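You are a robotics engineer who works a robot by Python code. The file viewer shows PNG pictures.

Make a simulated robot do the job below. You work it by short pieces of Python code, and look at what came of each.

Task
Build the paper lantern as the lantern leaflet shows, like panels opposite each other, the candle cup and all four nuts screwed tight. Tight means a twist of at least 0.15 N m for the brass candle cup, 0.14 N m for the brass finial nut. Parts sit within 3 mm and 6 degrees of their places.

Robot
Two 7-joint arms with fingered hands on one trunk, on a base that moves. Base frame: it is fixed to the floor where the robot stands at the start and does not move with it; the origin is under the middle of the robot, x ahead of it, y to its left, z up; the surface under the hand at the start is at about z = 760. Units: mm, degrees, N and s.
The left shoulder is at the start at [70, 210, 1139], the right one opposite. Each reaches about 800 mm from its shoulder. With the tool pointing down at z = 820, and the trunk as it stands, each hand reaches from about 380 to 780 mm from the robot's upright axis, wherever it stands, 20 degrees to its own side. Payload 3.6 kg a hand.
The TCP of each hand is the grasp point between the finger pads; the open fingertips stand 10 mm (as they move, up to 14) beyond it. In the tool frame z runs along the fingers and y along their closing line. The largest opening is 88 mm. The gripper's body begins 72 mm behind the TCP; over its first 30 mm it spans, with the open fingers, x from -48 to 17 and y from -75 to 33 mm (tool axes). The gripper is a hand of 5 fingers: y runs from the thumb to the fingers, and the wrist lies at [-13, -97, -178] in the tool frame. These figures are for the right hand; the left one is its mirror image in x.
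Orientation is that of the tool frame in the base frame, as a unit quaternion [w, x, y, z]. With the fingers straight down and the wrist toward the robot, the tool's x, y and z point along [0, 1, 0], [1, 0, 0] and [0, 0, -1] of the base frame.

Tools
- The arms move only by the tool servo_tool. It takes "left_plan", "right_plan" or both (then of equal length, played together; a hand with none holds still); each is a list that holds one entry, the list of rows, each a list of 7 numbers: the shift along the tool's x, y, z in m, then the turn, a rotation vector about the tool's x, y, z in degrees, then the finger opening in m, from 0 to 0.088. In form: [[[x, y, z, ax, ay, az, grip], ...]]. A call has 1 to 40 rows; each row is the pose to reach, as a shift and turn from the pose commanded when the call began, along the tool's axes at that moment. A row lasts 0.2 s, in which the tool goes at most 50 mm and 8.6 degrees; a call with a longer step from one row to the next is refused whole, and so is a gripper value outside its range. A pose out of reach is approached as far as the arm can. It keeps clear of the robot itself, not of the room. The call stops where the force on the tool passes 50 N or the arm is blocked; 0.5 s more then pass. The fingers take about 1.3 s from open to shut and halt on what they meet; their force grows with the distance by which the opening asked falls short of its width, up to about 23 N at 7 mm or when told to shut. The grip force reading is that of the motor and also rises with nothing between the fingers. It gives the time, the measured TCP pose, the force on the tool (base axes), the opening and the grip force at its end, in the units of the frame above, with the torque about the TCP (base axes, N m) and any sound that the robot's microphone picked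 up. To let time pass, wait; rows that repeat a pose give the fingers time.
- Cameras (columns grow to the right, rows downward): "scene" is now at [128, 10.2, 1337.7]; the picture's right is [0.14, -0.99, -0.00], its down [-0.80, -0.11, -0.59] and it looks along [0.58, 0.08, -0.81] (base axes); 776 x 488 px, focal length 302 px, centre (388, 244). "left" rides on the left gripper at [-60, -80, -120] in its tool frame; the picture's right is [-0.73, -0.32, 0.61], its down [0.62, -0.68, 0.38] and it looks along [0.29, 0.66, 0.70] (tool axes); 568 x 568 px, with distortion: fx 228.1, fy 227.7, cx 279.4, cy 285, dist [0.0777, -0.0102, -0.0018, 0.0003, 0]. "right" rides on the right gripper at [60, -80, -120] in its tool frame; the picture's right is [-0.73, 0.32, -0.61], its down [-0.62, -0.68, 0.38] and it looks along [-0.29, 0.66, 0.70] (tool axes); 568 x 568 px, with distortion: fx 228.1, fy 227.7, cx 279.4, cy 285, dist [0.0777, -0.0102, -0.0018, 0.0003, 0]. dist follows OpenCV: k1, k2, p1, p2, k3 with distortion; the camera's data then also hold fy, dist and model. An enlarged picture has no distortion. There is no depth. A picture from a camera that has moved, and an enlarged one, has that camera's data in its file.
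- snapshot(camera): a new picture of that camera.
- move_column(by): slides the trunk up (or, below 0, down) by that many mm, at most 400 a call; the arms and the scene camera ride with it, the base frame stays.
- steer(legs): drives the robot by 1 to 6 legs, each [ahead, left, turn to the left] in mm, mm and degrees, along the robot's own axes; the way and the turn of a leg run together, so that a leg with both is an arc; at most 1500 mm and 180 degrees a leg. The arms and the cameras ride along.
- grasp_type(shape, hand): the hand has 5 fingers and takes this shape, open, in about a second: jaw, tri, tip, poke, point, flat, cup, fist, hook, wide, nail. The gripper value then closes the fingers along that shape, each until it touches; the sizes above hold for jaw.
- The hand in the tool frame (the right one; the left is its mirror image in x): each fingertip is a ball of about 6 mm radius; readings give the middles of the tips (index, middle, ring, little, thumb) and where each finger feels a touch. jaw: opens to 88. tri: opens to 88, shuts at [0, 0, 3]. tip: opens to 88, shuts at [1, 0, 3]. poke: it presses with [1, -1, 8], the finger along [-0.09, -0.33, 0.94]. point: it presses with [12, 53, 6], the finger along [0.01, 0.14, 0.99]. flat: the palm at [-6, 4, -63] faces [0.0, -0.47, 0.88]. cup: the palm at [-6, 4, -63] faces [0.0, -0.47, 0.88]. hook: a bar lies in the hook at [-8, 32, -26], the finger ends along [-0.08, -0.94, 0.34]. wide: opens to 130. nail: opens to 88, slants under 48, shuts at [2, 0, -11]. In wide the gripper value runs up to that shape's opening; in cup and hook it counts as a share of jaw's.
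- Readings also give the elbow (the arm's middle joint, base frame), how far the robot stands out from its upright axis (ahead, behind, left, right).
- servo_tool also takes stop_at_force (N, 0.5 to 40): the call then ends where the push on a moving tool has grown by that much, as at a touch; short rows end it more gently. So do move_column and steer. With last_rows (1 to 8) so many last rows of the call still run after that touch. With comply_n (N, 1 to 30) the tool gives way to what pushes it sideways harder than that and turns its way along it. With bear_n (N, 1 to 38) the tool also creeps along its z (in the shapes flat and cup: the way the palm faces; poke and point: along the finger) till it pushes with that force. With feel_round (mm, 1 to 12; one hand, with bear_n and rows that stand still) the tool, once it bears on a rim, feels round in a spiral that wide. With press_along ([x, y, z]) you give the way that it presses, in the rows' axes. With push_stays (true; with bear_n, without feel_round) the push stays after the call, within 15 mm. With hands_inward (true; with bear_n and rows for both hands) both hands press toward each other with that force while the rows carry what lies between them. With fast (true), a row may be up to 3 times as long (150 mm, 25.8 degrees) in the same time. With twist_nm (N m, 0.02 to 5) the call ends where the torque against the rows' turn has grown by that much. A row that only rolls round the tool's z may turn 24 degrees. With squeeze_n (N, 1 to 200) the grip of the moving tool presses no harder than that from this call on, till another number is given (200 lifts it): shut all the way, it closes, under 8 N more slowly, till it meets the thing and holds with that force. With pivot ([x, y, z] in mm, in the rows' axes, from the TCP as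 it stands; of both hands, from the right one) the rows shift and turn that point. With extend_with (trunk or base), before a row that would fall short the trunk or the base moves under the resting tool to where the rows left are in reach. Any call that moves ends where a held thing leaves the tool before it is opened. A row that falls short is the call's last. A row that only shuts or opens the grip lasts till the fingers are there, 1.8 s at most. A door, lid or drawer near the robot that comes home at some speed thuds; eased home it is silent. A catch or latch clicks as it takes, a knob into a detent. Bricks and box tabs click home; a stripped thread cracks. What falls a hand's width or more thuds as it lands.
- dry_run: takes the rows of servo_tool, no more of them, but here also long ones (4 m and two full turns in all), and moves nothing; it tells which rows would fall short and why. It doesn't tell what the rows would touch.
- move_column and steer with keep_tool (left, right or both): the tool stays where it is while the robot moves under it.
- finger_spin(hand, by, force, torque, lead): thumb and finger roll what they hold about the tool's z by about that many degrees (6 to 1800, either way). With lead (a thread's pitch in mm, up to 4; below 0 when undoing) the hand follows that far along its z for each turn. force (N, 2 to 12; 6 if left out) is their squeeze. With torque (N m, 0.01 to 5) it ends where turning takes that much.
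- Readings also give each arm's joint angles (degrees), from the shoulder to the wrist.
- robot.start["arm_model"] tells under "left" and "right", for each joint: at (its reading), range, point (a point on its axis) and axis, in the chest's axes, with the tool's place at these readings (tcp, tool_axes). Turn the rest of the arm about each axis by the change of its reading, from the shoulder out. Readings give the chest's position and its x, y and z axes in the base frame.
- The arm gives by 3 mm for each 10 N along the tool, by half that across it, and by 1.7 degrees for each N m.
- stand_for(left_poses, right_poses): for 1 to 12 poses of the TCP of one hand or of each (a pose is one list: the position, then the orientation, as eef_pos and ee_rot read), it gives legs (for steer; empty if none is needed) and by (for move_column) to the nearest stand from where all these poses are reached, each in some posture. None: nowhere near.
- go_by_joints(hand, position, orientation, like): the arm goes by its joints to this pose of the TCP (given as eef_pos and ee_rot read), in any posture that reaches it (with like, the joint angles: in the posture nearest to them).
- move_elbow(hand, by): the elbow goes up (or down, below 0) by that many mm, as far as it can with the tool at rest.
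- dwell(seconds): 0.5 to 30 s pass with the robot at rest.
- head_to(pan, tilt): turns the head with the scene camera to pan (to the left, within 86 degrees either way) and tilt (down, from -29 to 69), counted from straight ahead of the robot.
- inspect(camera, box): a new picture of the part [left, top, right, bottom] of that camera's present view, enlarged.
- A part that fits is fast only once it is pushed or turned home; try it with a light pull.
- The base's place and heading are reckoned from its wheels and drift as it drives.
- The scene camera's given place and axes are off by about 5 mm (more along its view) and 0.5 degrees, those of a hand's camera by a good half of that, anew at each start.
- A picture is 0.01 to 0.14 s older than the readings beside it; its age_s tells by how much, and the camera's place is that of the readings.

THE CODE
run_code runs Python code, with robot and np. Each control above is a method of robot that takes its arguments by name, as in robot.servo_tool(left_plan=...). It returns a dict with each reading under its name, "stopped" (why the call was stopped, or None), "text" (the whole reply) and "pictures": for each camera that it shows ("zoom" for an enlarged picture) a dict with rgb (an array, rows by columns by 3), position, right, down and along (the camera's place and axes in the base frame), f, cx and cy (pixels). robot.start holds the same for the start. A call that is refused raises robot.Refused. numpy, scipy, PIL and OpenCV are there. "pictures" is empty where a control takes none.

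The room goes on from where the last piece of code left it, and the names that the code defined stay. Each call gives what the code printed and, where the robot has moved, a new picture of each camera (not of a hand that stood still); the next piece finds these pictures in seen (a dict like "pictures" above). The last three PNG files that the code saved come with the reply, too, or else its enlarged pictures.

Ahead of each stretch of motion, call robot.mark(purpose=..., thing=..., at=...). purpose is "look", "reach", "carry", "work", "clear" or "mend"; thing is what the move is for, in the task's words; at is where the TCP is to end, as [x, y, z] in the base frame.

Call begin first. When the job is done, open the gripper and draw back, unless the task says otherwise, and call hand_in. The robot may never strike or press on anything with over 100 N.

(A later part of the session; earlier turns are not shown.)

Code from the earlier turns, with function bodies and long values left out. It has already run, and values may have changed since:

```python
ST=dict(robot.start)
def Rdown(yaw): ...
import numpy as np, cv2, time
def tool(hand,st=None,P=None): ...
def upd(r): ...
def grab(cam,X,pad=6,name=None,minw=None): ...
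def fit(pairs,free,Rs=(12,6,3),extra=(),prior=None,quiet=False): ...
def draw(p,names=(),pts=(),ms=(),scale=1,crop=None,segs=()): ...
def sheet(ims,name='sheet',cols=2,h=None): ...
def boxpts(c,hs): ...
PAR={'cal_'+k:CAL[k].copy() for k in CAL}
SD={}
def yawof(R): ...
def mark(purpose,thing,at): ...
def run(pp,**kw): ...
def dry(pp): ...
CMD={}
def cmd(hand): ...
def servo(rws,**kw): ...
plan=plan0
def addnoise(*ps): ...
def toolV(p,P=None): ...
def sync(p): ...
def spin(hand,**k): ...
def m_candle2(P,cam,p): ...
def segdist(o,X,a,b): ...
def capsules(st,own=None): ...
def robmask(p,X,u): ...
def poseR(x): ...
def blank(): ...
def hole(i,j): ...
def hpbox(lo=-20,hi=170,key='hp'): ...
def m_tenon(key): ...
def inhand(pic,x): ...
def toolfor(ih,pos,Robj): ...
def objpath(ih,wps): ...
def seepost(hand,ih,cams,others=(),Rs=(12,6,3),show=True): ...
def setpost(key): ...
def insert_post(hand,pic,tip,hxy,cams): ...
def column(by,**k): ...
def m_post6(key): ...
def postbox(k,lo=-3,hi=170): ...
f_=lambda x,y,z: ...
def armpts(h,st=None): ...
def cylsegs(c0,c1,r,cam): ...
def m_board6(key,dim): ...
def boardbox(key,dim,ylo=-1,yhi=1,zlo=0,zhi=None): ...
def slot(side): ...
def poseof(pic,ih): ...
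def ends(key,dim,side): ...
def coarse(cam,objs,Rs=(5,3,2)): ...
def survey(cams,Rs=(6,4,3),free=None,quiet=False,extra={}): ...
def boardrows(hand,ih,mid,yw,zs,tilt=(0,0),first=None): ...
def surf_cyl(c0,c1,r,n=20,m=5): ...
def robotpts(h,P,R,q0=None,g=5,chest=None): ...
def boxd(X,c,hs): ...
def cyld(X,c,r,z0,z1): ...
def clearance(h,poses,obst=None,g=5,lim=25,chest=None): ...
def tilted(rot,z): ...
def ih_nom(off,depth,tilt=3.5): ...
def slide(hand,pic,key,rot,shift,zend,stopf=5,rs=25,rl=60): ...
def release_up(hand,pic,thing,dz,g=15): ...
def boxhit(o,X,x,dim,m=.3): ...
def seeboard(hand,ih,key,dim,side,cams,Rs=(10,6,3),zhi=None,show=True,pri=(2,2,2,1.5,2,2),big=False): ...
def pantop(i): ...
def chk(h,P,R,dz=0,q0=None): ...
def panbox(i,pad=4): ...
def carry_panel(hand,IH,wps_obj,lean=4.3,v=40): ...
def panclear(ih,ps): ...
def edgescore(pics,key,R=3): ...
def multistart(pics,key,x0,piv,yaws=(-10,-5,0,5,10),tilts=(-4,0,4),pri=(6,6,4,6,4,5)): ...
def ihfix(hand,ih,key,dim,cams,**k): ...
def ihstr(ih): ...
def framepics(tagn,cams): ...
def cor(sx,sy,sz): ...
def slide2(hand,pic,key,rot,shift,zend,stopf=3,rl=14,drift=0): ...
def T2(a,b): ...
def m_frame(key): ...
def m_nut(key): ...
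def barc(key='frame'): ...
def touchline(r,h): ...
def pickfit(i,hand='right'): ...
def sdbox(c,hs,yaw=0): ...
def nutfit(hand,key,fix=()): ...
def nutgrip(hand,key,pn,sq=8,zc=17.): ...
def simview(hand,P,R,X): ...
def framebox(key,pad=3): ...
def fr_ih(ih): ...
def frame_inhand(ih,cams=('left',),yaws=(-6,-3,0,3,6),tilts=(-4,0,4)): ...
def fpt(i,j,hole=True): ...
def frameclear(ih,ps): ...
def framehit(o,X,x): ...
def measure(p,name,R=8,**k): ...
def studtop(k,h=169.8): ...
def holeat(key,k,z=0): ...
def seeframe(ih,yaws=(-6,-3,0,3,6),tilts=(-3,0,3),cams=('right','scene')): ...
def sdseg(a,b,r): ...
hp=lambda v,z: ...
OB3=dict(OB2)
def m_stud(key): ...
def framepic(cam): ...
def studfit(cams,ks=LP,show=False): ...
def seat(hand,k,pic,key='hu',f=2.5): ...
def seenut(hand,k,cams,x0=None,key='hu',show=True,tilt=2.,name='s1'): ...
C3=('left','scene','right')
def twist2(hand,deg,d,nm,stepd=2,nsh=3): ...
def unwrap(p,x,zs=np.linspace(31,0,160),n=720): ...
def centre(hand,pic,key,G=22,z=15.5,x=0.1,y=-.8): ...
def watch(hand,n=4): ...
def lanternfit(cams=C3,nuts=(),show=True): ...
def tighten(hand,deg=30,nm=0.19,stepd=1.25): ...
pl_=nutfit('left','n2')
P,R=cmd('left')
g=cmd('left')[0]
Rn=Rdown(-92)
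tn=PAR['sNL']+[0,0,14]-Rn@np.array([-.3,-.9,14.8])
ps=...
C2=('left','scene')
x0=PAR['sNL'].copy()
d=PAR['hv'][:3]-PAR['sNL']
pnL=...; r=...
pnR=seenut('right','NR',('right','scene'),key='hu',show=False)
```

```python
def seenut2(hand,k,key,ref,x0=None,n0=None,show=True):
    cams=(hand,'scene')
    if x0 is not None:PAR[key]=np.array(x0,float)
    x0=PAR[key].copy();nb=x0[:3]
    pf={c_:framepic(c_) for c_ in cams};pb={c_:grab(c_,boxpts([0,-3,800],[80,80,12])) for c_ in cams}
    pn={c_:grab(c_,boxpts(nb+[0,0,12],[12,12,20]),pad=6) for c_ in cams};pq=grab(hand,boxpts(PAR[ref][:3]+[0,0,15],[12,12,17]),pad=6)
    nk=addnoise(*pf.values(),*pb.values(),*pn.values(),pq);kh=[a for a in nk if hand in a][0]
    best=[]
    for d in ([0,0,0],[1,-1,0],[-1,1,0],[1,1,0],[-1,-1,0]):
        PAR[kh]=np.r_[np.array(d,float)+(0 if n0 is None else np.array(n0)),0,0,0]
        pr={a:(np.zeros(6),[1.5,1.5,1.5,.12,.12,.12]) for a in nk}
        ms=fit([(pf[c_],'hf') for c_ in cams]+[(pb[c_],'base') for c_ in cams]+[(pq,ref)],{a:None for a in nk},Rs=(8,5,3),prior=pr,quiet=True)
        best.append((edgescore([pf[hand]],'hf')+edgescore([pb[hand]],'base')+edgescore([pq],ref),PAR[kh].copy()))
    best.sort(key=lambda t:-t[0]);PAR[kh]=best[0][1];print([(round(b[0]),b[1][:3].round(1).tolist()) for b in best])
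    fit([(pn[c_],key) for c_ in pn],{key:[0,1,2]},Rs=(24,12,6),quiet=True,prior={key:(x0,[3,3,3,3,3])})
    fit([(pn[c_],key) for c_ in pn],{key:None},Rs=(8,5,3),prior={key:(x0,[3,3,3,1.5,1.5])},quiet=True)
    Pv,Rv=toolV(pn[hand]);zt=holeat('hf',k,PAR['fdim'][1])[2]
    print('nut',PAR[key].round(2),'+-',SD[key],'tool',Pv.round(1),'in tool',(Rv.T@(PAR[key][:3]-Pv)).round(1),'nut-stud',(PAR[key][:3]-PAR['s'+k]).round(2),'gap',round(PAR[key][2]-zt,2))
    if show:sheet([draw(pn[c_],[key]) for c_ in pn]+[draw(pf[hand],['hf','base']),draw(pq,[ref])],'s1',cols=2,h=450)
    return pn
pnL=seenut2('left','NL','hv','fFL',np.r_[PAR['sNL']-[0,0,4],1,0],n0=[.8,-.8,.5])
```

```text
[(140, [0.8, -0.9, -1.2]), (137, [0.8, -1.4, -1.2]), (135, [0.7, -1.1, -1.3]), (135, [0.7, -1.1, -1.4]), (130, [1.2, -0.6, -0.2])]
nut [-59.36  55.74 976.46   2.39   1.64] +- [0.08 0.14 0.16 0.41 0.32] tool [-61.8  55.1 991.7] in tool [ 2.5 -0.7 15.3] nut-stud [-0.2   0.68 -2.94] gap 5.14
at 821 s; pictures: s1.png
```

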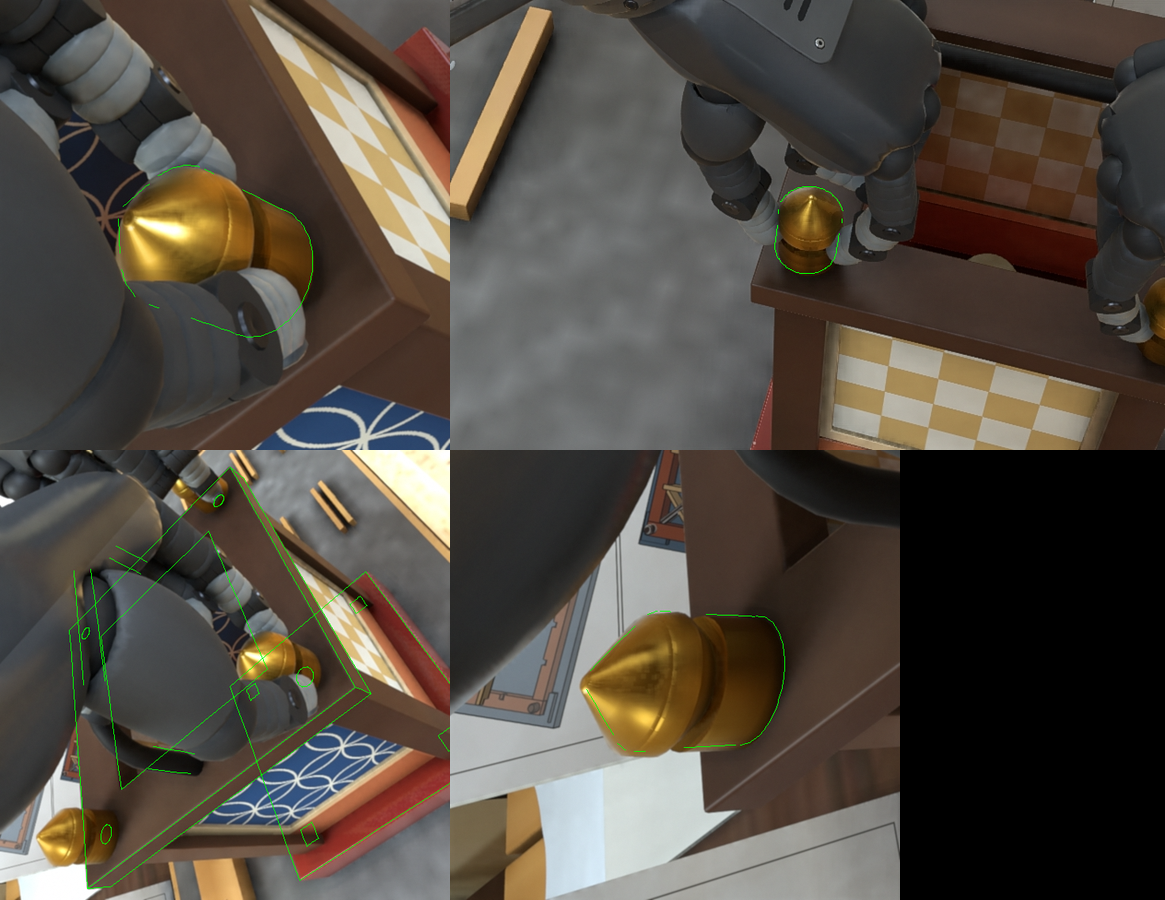

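```python
mark('work','near right finial nut',tool('right')[0]-[0,0,4])
r=spin('right',by=1180,lead=1.0,force=6,torque=0.05)
print([l for l in r['text'].split('\n') if any(w in l for w in('roll','stroke','stop','sound','heard'))])
PAR['fFR']=np.r_[57.3,-61.9,971.2,0,0]
pnR=seenut2('right','NR','hu','fFR',PAR['hu']-[0,0,3.5,0,0],n0=[-.5,-.7,1.5])
```

```text
t 880.6 stopped: None
  > left_touch: [[-0.4, 9.9, 2.9], -, -, -, [0.1, -8.8, 0.3]]
  > fingers rolled: 1188.0
  > strokes: 30
  right T [-58.54 -60.81 987.  ] yaw 111.8 z [0.004, -0.002, -1.0] F [-0.02 -0.95 -0.9 ] M [0.02 0.   0.  ] w 21.1 gf 0.1 q [78.8, 51.4, -89.6, 117.4, 105.6, -57.9, -46.6] chest z 1234.6
[[7.0, 15.9, 3.9], [-7.1, -1.9, -43.3], [-19.8, -4.6, -49.1], [-29.5, -5.2, -53.9], [-5.7, -15.1, 1.3]]
['fingers rolled: 1188.0', 'strokes: 30']
[(183, [0.7, -0.0, 0.8]), (183, [0.8, 0.1, 0.8]), (183, [1.0, 0.2, 0.9]), (151, [0.2, -0.5, 1.0]), (142, [-0.3, -0.4, 0.8])]
nut [-59.92 -62.14 971.75  -2.18  -0.26] +- [0.06 0.09 0.12 0.35 0.3 ] tool [-59.8 -59.5 987.1] in tool [ 1.1 -2.4 15.3] nut-stud [ 0.03  0.01 -7.65] gap 0.84
at 881 s; pictures: scene, right, s1.png
```

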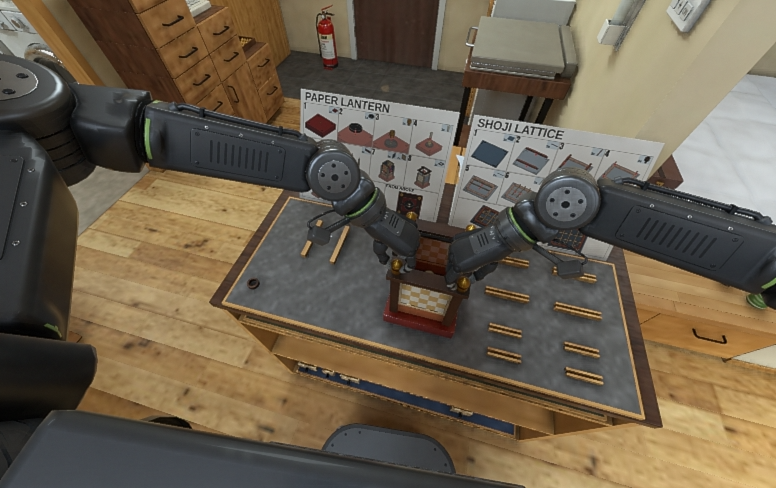

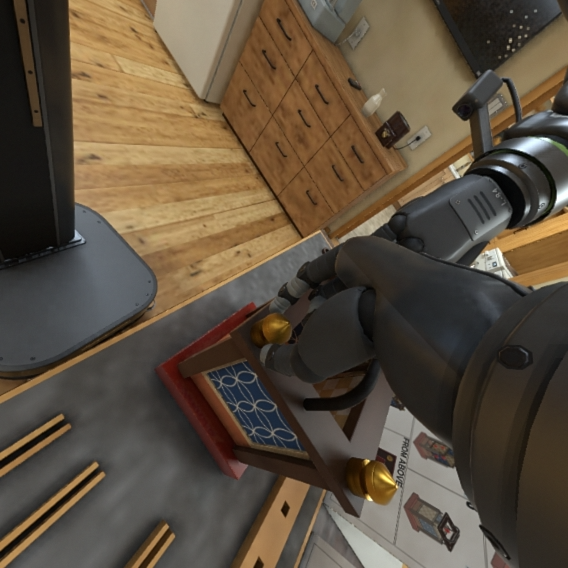

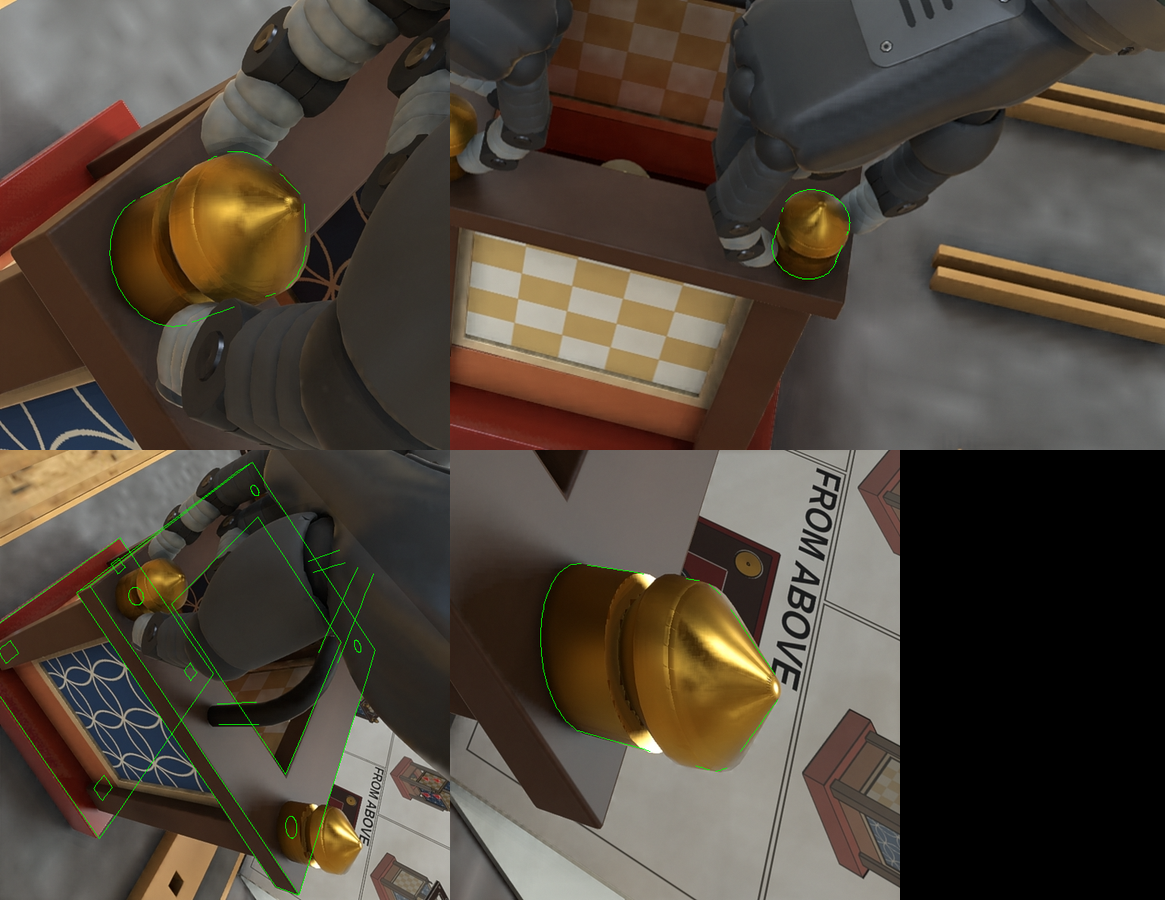

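```python
r=spin('right',by=200,lead=1.0,force=7,torque=0.05)
print([l for l in r['text'].split('\n') if any(w in l for w in('roll','stroke','stop','sound','heard'))])
pnR=seenut2('right','NR','hu','fFR',PAR['hu']-[0,0,.4,0,0],n0=[.7,0,.8])
```

```text
t 887.9 stopped: the twist at the wrist rose to the torque asked for
  > left_mean force: [-0.71, 0.47, -0.75]
  > left_touch: [[-1.6, 10.0, 2.1], -, -, -, [0.3, -8.8, 0.5]]
  > right_mean force: [0.91, -0.9, 0.09]
  > fingers rolled: 67.0
  > strokes: 2
  > stopped: the twist at the wrist rose to the torque asked for
  right T [-58.48 -60.94 986.9 ] yaw 111.8 z [0.004, -0.002, -1.0] F [ 0.67  0.4  -0.7 ] M [-0.02  0.02  0.02] w 24.2 gf 0.1 q [78.8, 51.4, -89.6, 117.4, 105.6, -57.9, -46.7] chest z 1234.6
[[0.2, 17.7, 3.2], [-7.1, -1.9, -43.3], [-20.9, -5.4, -48.1], [-29.5, -5.2, -53.9], [-0.2, -17.5, 3.0]]
['fingers rolled: 67.0', 'strokes: 2', 'stopped: the twist at the wrist rose to the torque asked for']
[(176, [0.5, 0.3, 1.0]), (176, [0.1, -0.2, 0.7]), (115, [0.1, -0.3, -0.5]), (111, [-0.3, 0.3, -0.3]), (107, [0.6, -0.6, -0.9])]
nut [-59.48 -62.6  971.5   -1.94   0.02] +- [0.05 0.1  0.12 0.38 0.29] tool [-59.7 -59.8 986.6] in tool [ 0.9 -2.6 15.1] nut-stud [ 0.48 -0.45 -7.9 ] gap 0.59
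at 888 s; pictures: scene, right, s1.png
```

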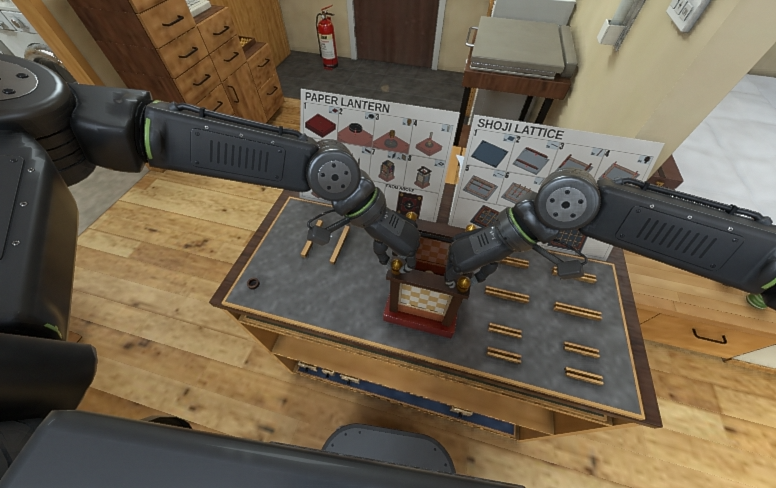

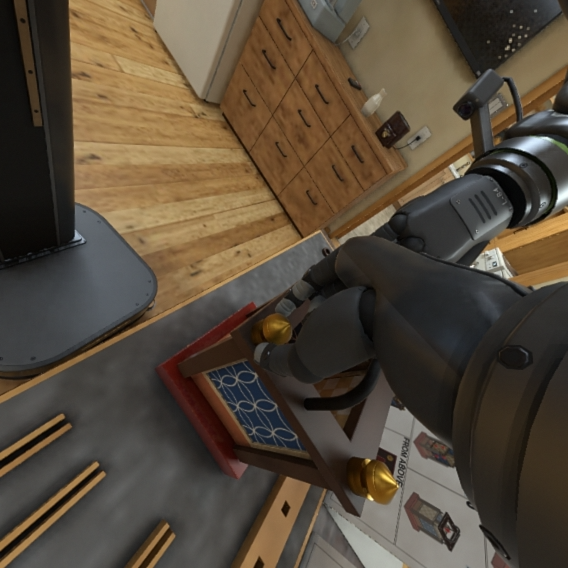

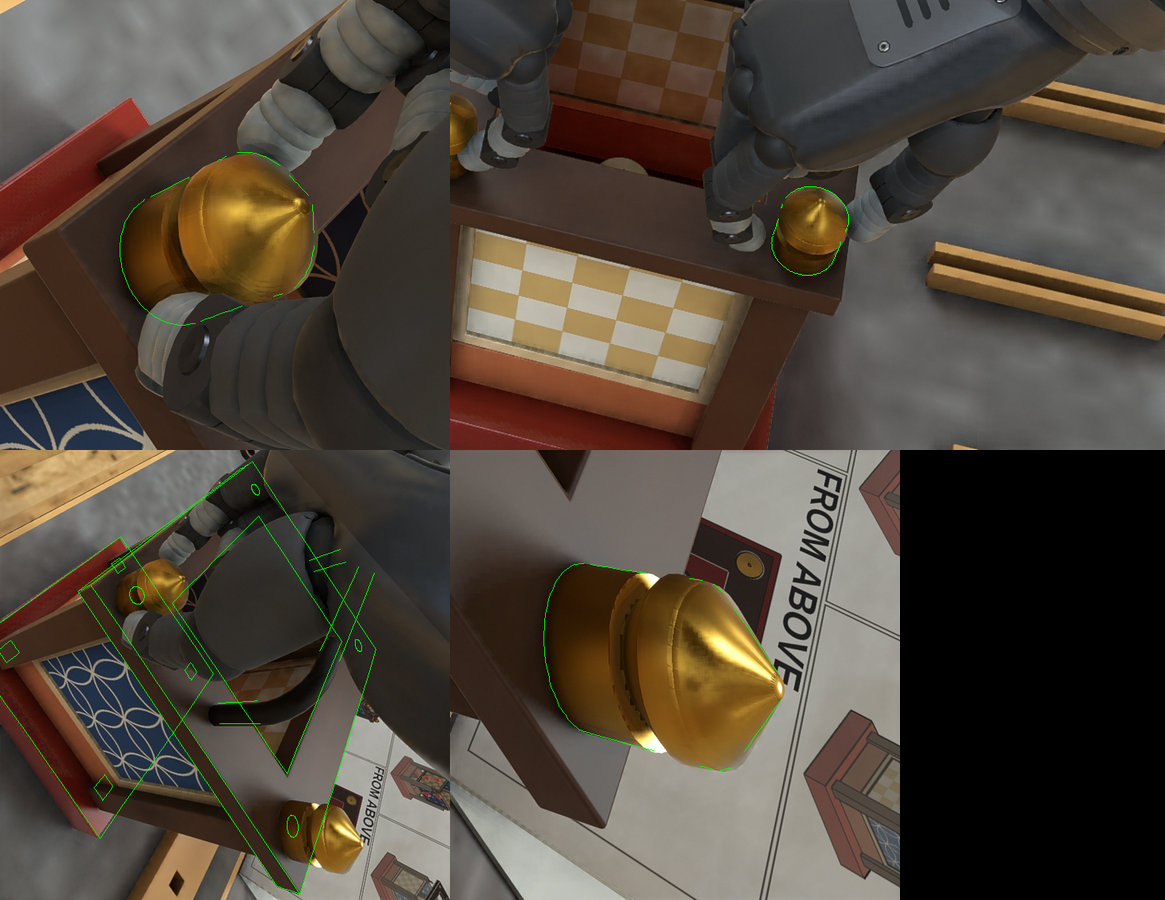

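```python
sync(pnR['right']);P,R=cmd('right');Rg=Rdown(140);g=PAR['hu'][:3]+[0,.4,0]-Rg@np.array([-.1,-.9,15.2]);print(g-P)
ps=[(P+(g-P)*k/4,Rdown(yawof(R)+(140-yawof(R))*k/4),24) for k in range(1,5)]
d_=dry({'right':ps+[(g,Rdown(y),24) for y in(120,100,82)]})
r=run({'right':ps})
pnR=seenut2('right','NR','hu','fFR',n0=[0,0,.8]);print(ST['right_fingertips'])
```

```text
visual-cmd [-1.19  1.14 -0.33] [-0.06  0.15  0.05]
[-0.57 -1.9   0.13]
dry: every row is in reach
right fingertips at the last pose, as now bent (base frame): [[415.0, -65.0, 984.0], [426.0, -83.0, 1031.0], [440.0, -83.0, 1035.0], [449.0, -82.0, 1041.0], [422.0, -100.0, 984.0]]
t 890.0 stopped: None
  > left_touch: [[-1.6, 9.9, 2.4], -, -, -, [0.2, -9.0, 1.0]]
  > right joints allow a turn about the tool's z of: [230.0, -120.0]
  right T [-61.63 -63.53 987.8 ] yaw 139.8 z [0.003, 0.005, -1.0] F [-0.08 -0.82 -1.2 ] M [-0.01 -0.03 -0.01] w 24.6 gf 0.0 q [80.2, 43.9, -90.5, 107.6, 116.6, -72.9, -75.5] chest z 1236.2
   read-cmd [-1.39 -1.84  1.1   0.28 -0.16 -0.21]
[(176, [-0.6, -1.6, 0.5]), (176, [-0.5, -1.6, 0.5]), (162, [-0.6, -1.6, 1.4]), (158, [-1.2, -1.1, 0.6]), (121, [-0.8, 0.4, 1.3])]
nut [-59.93 -62.71 971.82  -1.6   -0.61] +- [0.07 0.11 0.12 0.35 0.33] tool [-61.9 -62.8 986.9] in tool [-1.3 -1.5 15. ] nut-stud [ 0.03 -0.56 -7.58] gap 0.91
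[[0.2, 17.7, 3.2], [-8.2, -2.6, -39.8], [-21.0, -5.3, -47.4], [-31.7, -6.6, -52.1], [-0.2, -17.5, 3.0]]
at 890 s; pictures: scene, right, s1.png
```

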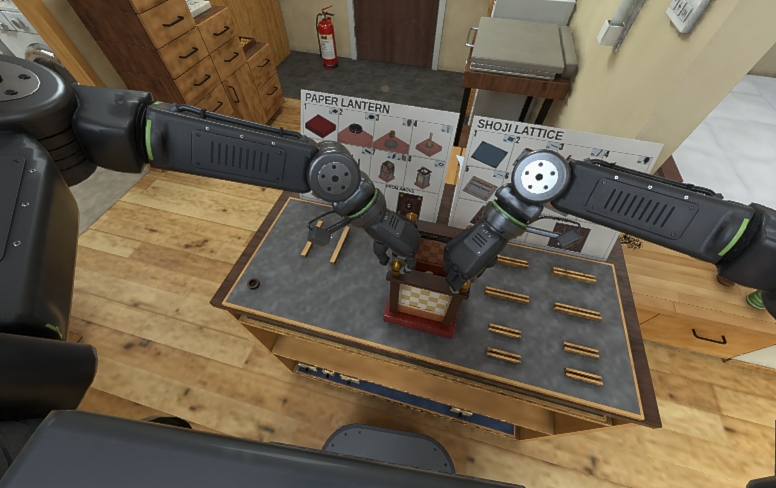

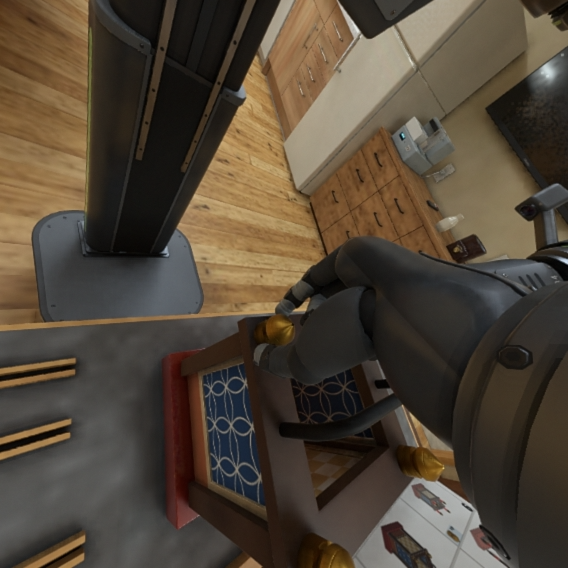

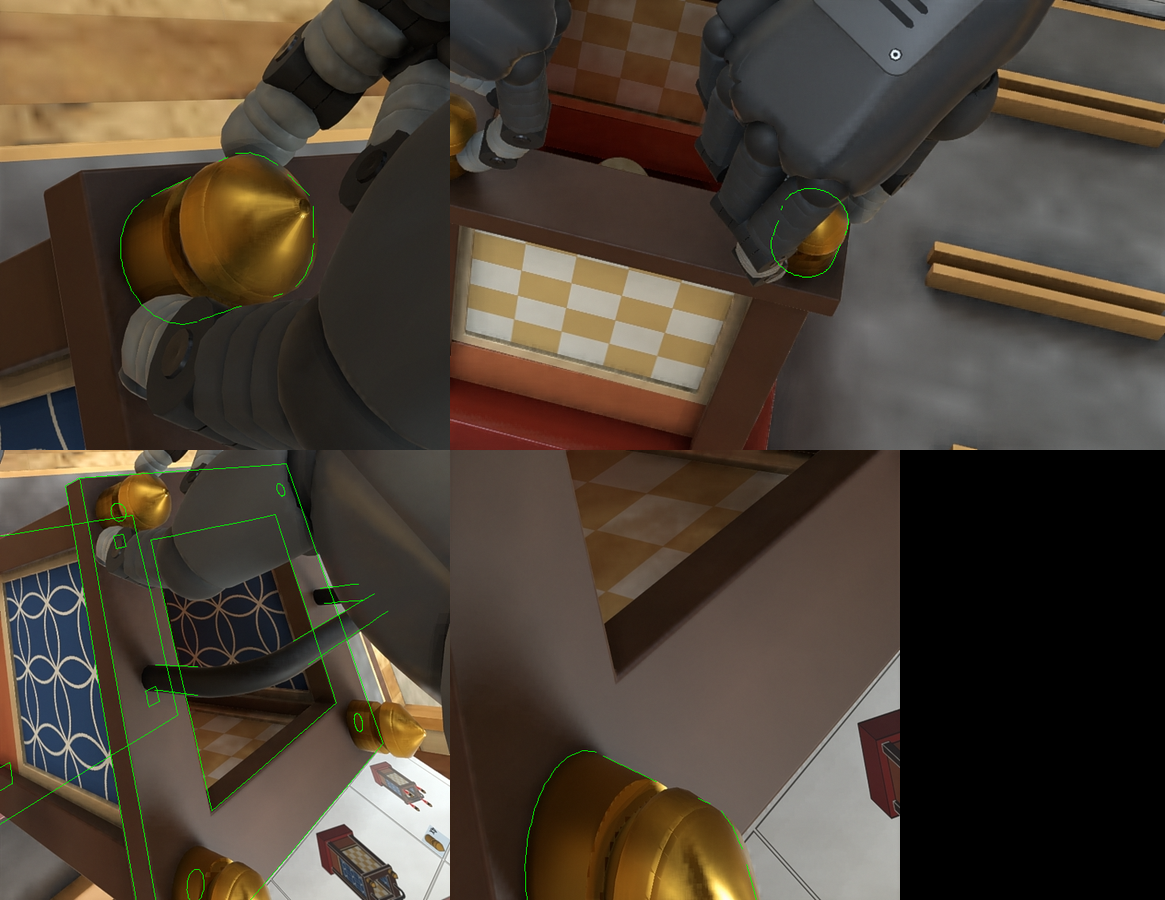

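```python
def tighten(hand,deg=56,nm=0.2,stepd=1.4,f=5):
    P,R=cmd(hand)
    r=run({hand:[(P,R,0)]*2},squeeze_n=200);print(ST[hand+'_fingertips'],ST[hand+'_moment'])
    n=int(np.ceil(deg/stepd-1e-6));rw=[[0,0,0,0,0,float(deg*k/n),0.] for k in range(1,n+1)]
    y0=yawof(tool(hand)[1]);r=servo({hand:rw},twist_nm=nm,stop_at_force=f);print('turned',y0-yawof(tool(hand)[1]))
    print(ST[hand+'_fingertips'],'moment',ST[hand+'_moment'],[l for l in r['text'].split('\n') if any(w in l for w in('sound','heard','crack','click'))])
    watch(hand,2);return r
r=tighten('right')
```

```text
t 891.7 stopped: None
  > left_mean force: [-0.41, 0.49, -0.05]
  > left_touch: [[-0.5, 9.4, 1.9], -, -, -, [0.2, -9.4, 0.1]]
  > right_mean force: [0.59, -0.65, 0.17]
  > right_touch: [[-0.5, 9.9, 2.2], -, -, -, [0.0, -9.1, 0.3]]
  > right joints allow a turn about the tool's z of: [230.0, -120.0]
  right T [-61.18 -63.48 988.1 ] yaw 139.8 z [0.0, 0.006, -1.0] F [-0.44 -1.54 -1.6 ] M [0.07 0.07 0.02] w 14.8 gf 19.1 q [80.1, 43.9, -90.5, 107.6, 116.7, -73.0, -75.6] chest z 1236.2
   read-cmd [-0.95 -1.79  1.4   0.36 -0.02 -0.21]
[[0.6, 12.7, 2.4], [-6.9, -3.2, -47.0], [-20.3, -4.4, -51.8], [-30.4, -5.6, -57.1], [-0.4, -11.2, 1.9]] [0.04, 0.09, 0.02]
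t 898.0 stopped: stopped in row 29 (right hand): the force on the tool changed by as much as was asked; the commanded pose now lies on the row's line, as far along as the tool got
  > left_touch: [[0.6, 10.1, 3.4], -, -, -, [-0.7, -8.2, 1.3]]
  > right_touch: [[-0.3, 10.1, 2.9], -, -, -, [-1.2, -8.1, -0.3]]
  > right joints allow a turn about the tool's z of: [190.0, -150.0]
  > stopped in row 29 (right hand): the force on the tool changed by as much as was asked; the commanded pose now lies on the row's line, as far along as the tool got
  right T [-62.33 -64.03 987.7 ] yaw 103.0 z [-0.001, 0.012, -1.0] F [-2.27  0.17  0.7 ] M [0.11 0.05 0.05] w 13.8 gf 23.3 q [83.3, 54.3, -95.4, 121.2, 102.5, -50.6, -37.1] chest z 1233.2
turned 36.797514329219936
[[1.0, 10.7, 1.8], [-7.3, -1.5, -48.9], [-21.0, -4.8, -54.2], [-30.3, -4.3, -58.8], [0.2, -10.6, 2.0]] moment [0.09, 0.08, 0.05] []
898.5 w 13.8 gf 22.9 M [0.07, 0.08, 0.07] F [-2.49, -0.46, 0.71] [1.0, 10.7, 1.8] [0.4, -10.4, 2.5] [[0.2, 8.9, 3.6], None, None, None, [-0.8, -7.9, -0.1]]
899.0 w 11.6 gf 0.1 M [0.01, 0.01, 0.02] F [-4.4, -0.53, 0.49] [1.6, 3.8, 0.2] [7.0, 2.0, -3.1] None
at 899 s; pictures: scene, right, left
```

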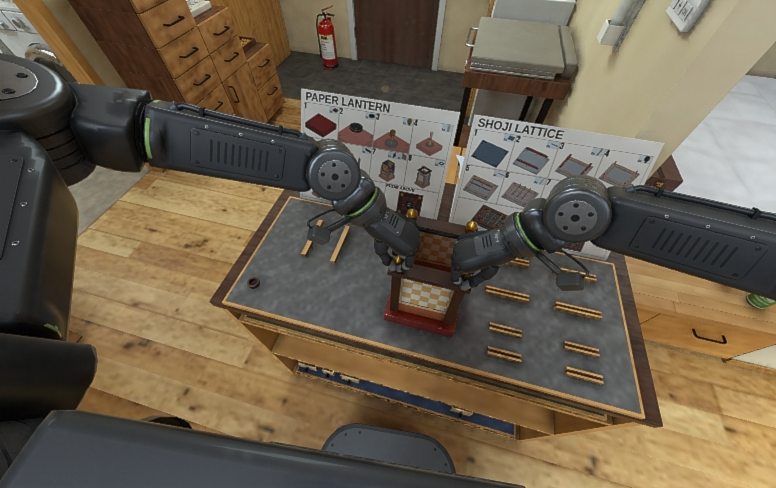

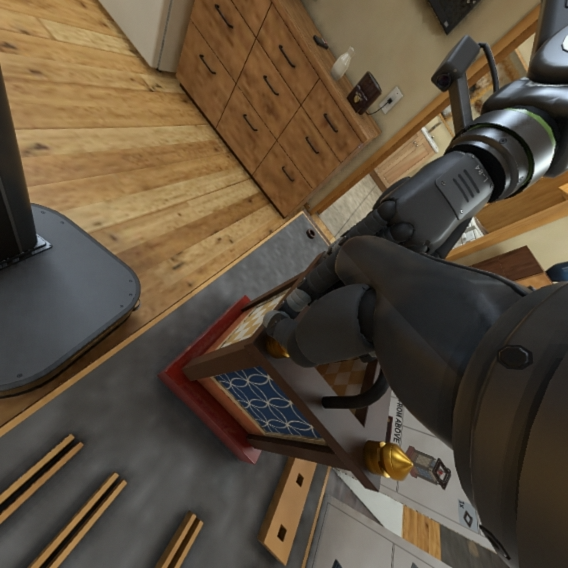

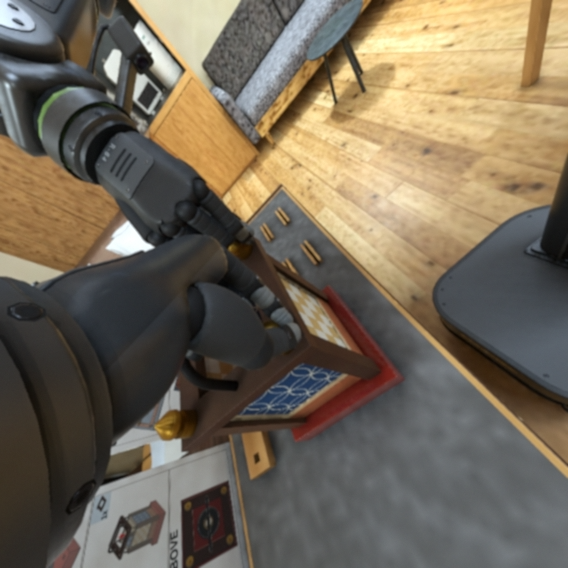

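```python
r=upd(robot.snapshot(camera='scene'))
print(ST['left_width'],ST['left_gripper_force'],ST['left_fingertips'],r.get('left_touch'),ST['left_wrist_force'],ST['right_width'],ST['right_fingertips'],r.get('right_touch'),ST['right_wrist_force'])
print(tool('left')[0],tool('right')[0])
pS=grab('scene',boxpts([0,-3,900],[85,85,120]));pS2=grab('scene',boxpts([-55,-3,985],[25,85,25]))
pLl=grab('left',boxpts([-55,55,985],[22,22,25]));pRr=grab('right',boxpts([-55,-61,985],[22,22,25]))
sheet([draw(pS,['base','hf']),draw(pS2,[]),draw(pLl,[]),draw(pRr,[])],'s1',cols=2,h=520)
```

```text
11.7 7.6 [[-2.2, 7.4, 1.9], [6.9, -1.5, -49.4], [20.6, -4.2, -55.5], [30.0, -5.6, -58.6], [-2.3, -5.5, -0.2]] None [-3.2, -1.8, -1.1] 11.6 [[1.6, 3.8, 0.2], [-7.3, -1.5, -48.9], [-21.0, -4.8, -54.2], [-30.3, -4.3, -58.8], [7.0, 2.0, -3.1]] None [-5.5, 1.2, 0.1]
[-62.97  56.52 990.  ] [-64.89 -61.95 986.7 ]
at 899 s; pictures: s1.png
```

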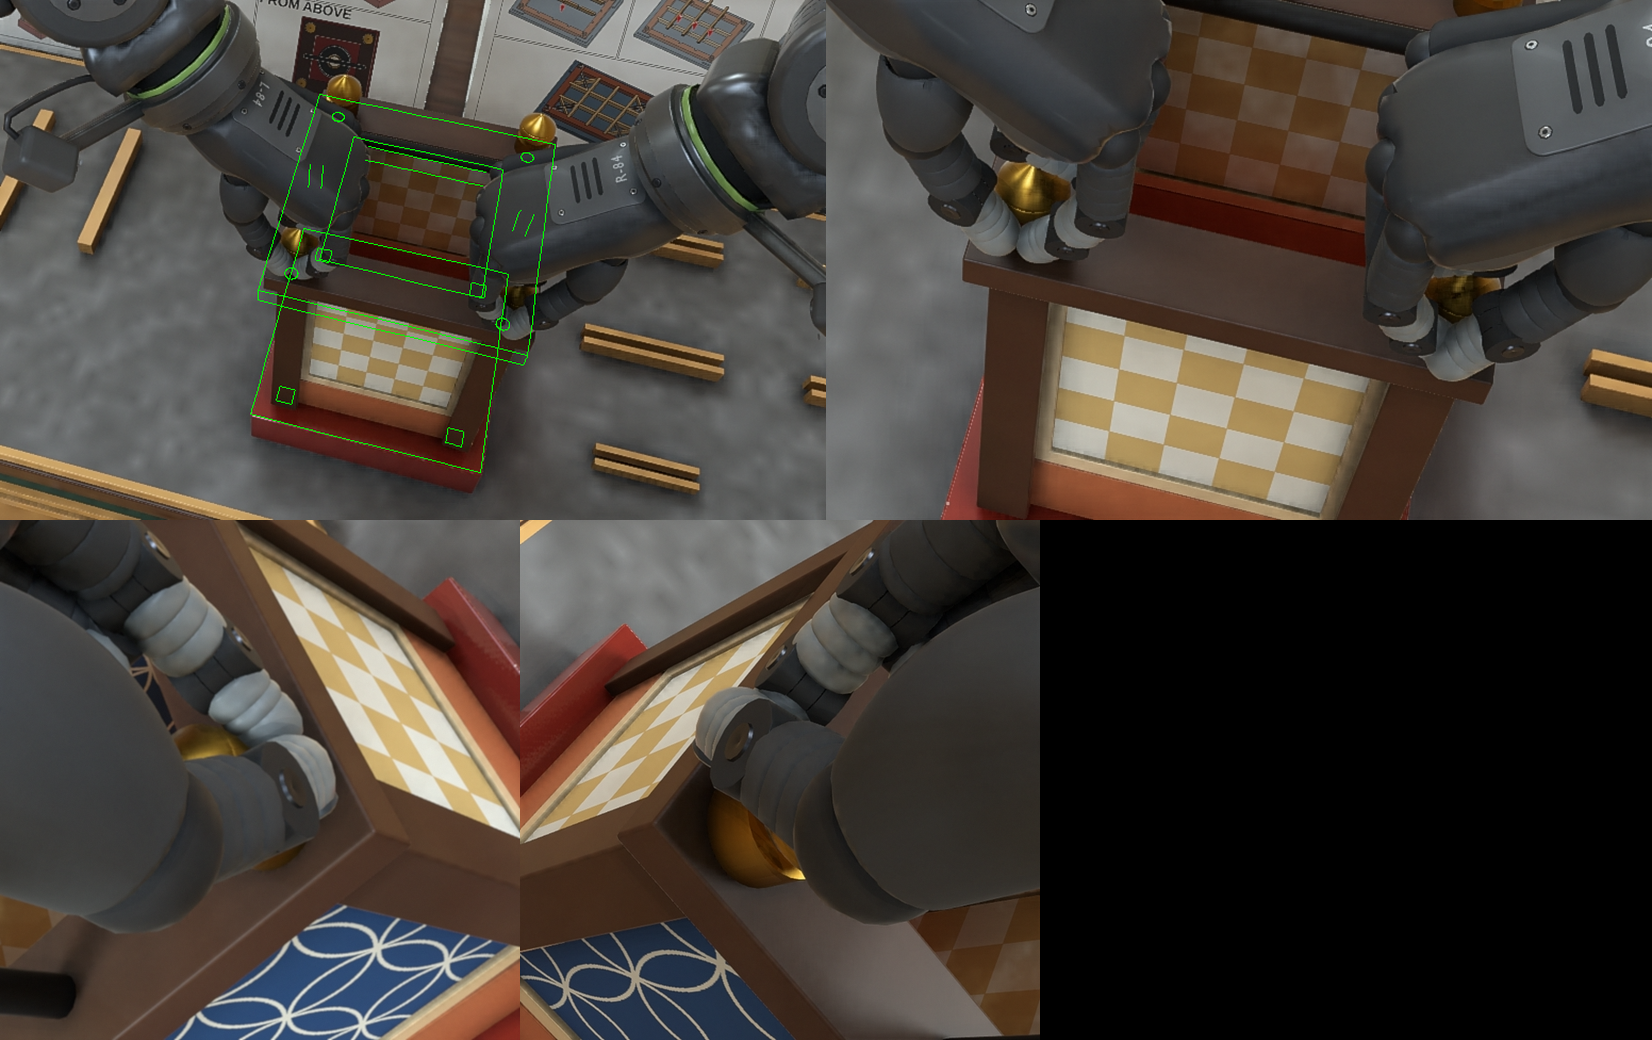

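```python
hf1=PAR['hf'].copy()
pbs={c_:grab(c_,boxpts([0,-3,800],[80,80,14])) for c_ in C3}
pfs={c_:grab(c_,boxpts([8,-3,968],[78,78,12])) for c_ in C3}
pft={'scene':grab('scene',boxpts([-65,-3,822],[15,75,22])),'left':grab('left',boxpts([-58,55,822],[30,30,22])),'right':grab('right',boxpts([-58,-61,822],[30,30,22]))}
nk=addnoise(*pbs.values(),*pfs.values(),*pft.values())
fit([(pbs[c_],'base') for c_ in C3],{a:None for a in nk},Rs=(10,6,3),prior={a:(np.zeros(6),[1.5,1.5,1.5,.12,.12,.12]) for a in nk})
best=[]
for du,dz,tv in[(6,0,0),(9,0,0),(12,0,0),(6,2,2),(9,3,3),(12,4,4),(4,3,2)]:
    PAR['hf']=hf1+[du,0,dz,0,0,tv];fit([(pfs[c_],'hf') for c_ in C3],{'hf':None},Rs=(14,7,3),quiet=True,prior={'hf':(PAR['hf'].copy(),[5,4,4,2,2,3])})
    best.append((edgescore(list(pfs.values()),'hf'),PAR['hf'].copy()))
best.sort(key=lambda t:-t[0]);print([(round(b[0]),b[1].round(1).tolist()) for b in best]);PAR['hf']=best[0][1]
sheet([draw(pfs[c_],['hf']) for c_ in C3]+[draw(pft[c_],[]) for c_ in C3],'s1',cols=3,h=440)
```

```text
fit med 0.23 px
  n_left_214 [ 0.92 -1.24 -3.69 -0.12 -0.02 -0.19] +- [0.7  0.64 0.67 0.1  0.1  0.08]
  n_scene_214 [-0.06  0.19  1.39  0.01 -0.03 -0.05] +- [1.04 1.03 0.84 0.09 0.09 0.09]
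  n_right_214 [ 0.68 -2.59 -1.79  0.11 -0.01 -0.1 ] +- [0.68 0.59 0.58 0.1  0.1  0.08]
[(271, [4.8, -3.1, 961.4, 0.0, -0.6, 1.9]), (260, [4.6, -3.1, 961.7, 0.2, -0.5, 2.1]), (259, [4.6, -3.1, 961.7, 0.2, -0.5, 2.1]), (257, [4.6, -3.0, 961.8, 0.2, -0.3, 2.1]), (254, [4.5, -2.9, 961.8, 0.3, -0.2, 2.1]), (254, [4.6, -2.8, 961.8, 0.2, -0.2, 2.1]), (106, [9.8, -3.9, 964.7, 2.1, 0.7, 5.8])]
at 899 s; pictures: s1.png
```

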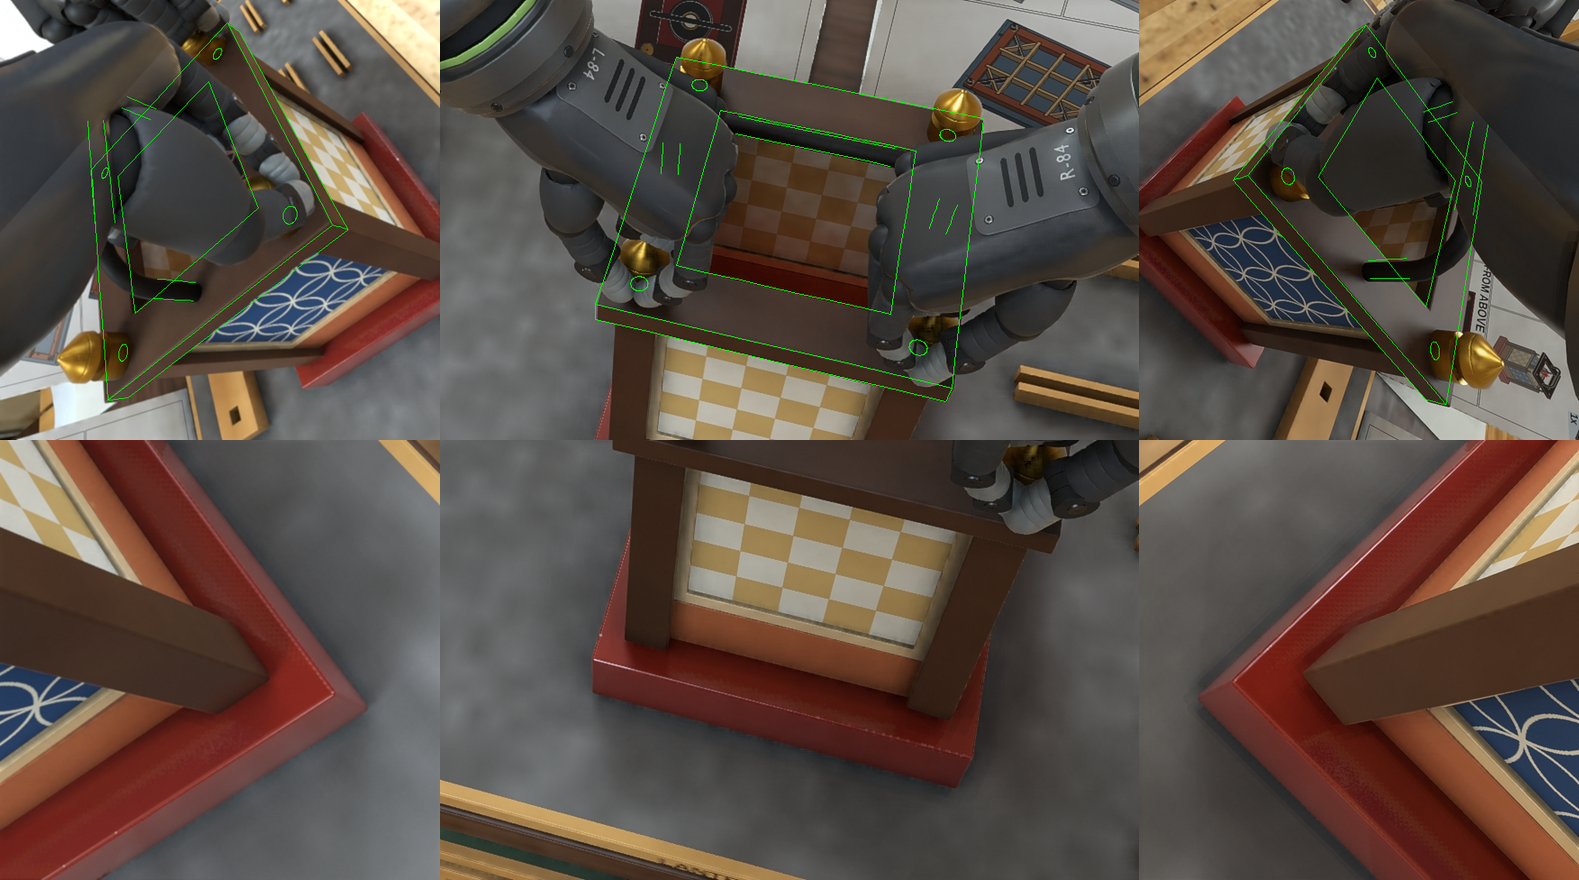

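```python
pp={}
for h in('left','right'):
    CMD[h]=cmd(h);P,R=cmd(h)
    pp[h]=[(P+[-d,0,0],R,0) for d in(1,2,3,4,5,6,7,8,9)]+[(P+[-9,0,0],R,30)]
mark('mend','let the lantern settle',cmd('right')[0]-[9,0,0])
r=run(pp)
print(ST['left_fingertips'],ST['right_fingertips'])
```

```text
t 901.5 stopped: stopped in row 9 (left hand): the held thing left the tool; the commanded pose is now the measured one
  > left joints allow a turn about the tool's z of: [140.0, -10.0]
  > right joints allow a turn about the tool's z of: [190.0, -160.0]
  > stopped in row 9 (left hand): the held thing left the tool; the commanded pose is now the measured one
  left T [-68.53  55.52 991.3 ] yaw -91.9 z [0.0, 0.0, -1.0] F [-1.74  0.19  0.6 ] M [0.01 0.02 0.01] w 0.3 gf 5.3 q [101.9, 38.0, -116.3, 115.8, 114.1, -36.8, -38.7] chest z 1233.5
  right T [-67.94 -62.78 988.5 ] yaw 102.9 z [0.0, 0.006, -1.0] F [0.42 0.28 0.4 ] M [ 0.02 -0.02  0.01] w 0.0 gf 23.2 q [83.3, 54.7, -95.6, 122.7, 101.3, -50.4, -35.4] chest z 1233.5
[[-0.7, 2.4, 3.3], [7.6, -2.5, -47.0], [20.8, -6.0, -51.4], [30.9, -6.4, -57.8], [0.8, -5.0, 3.1]] [[1.8, 2.0, 0.8], [-7.3, -1.5, -48.9], [-21.0, -4.8, -54.2], [-30.3, -4.3, -58.8], [5.4, 3.0, 0.6]]
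at 901 s; pictures: scene, right, left
```

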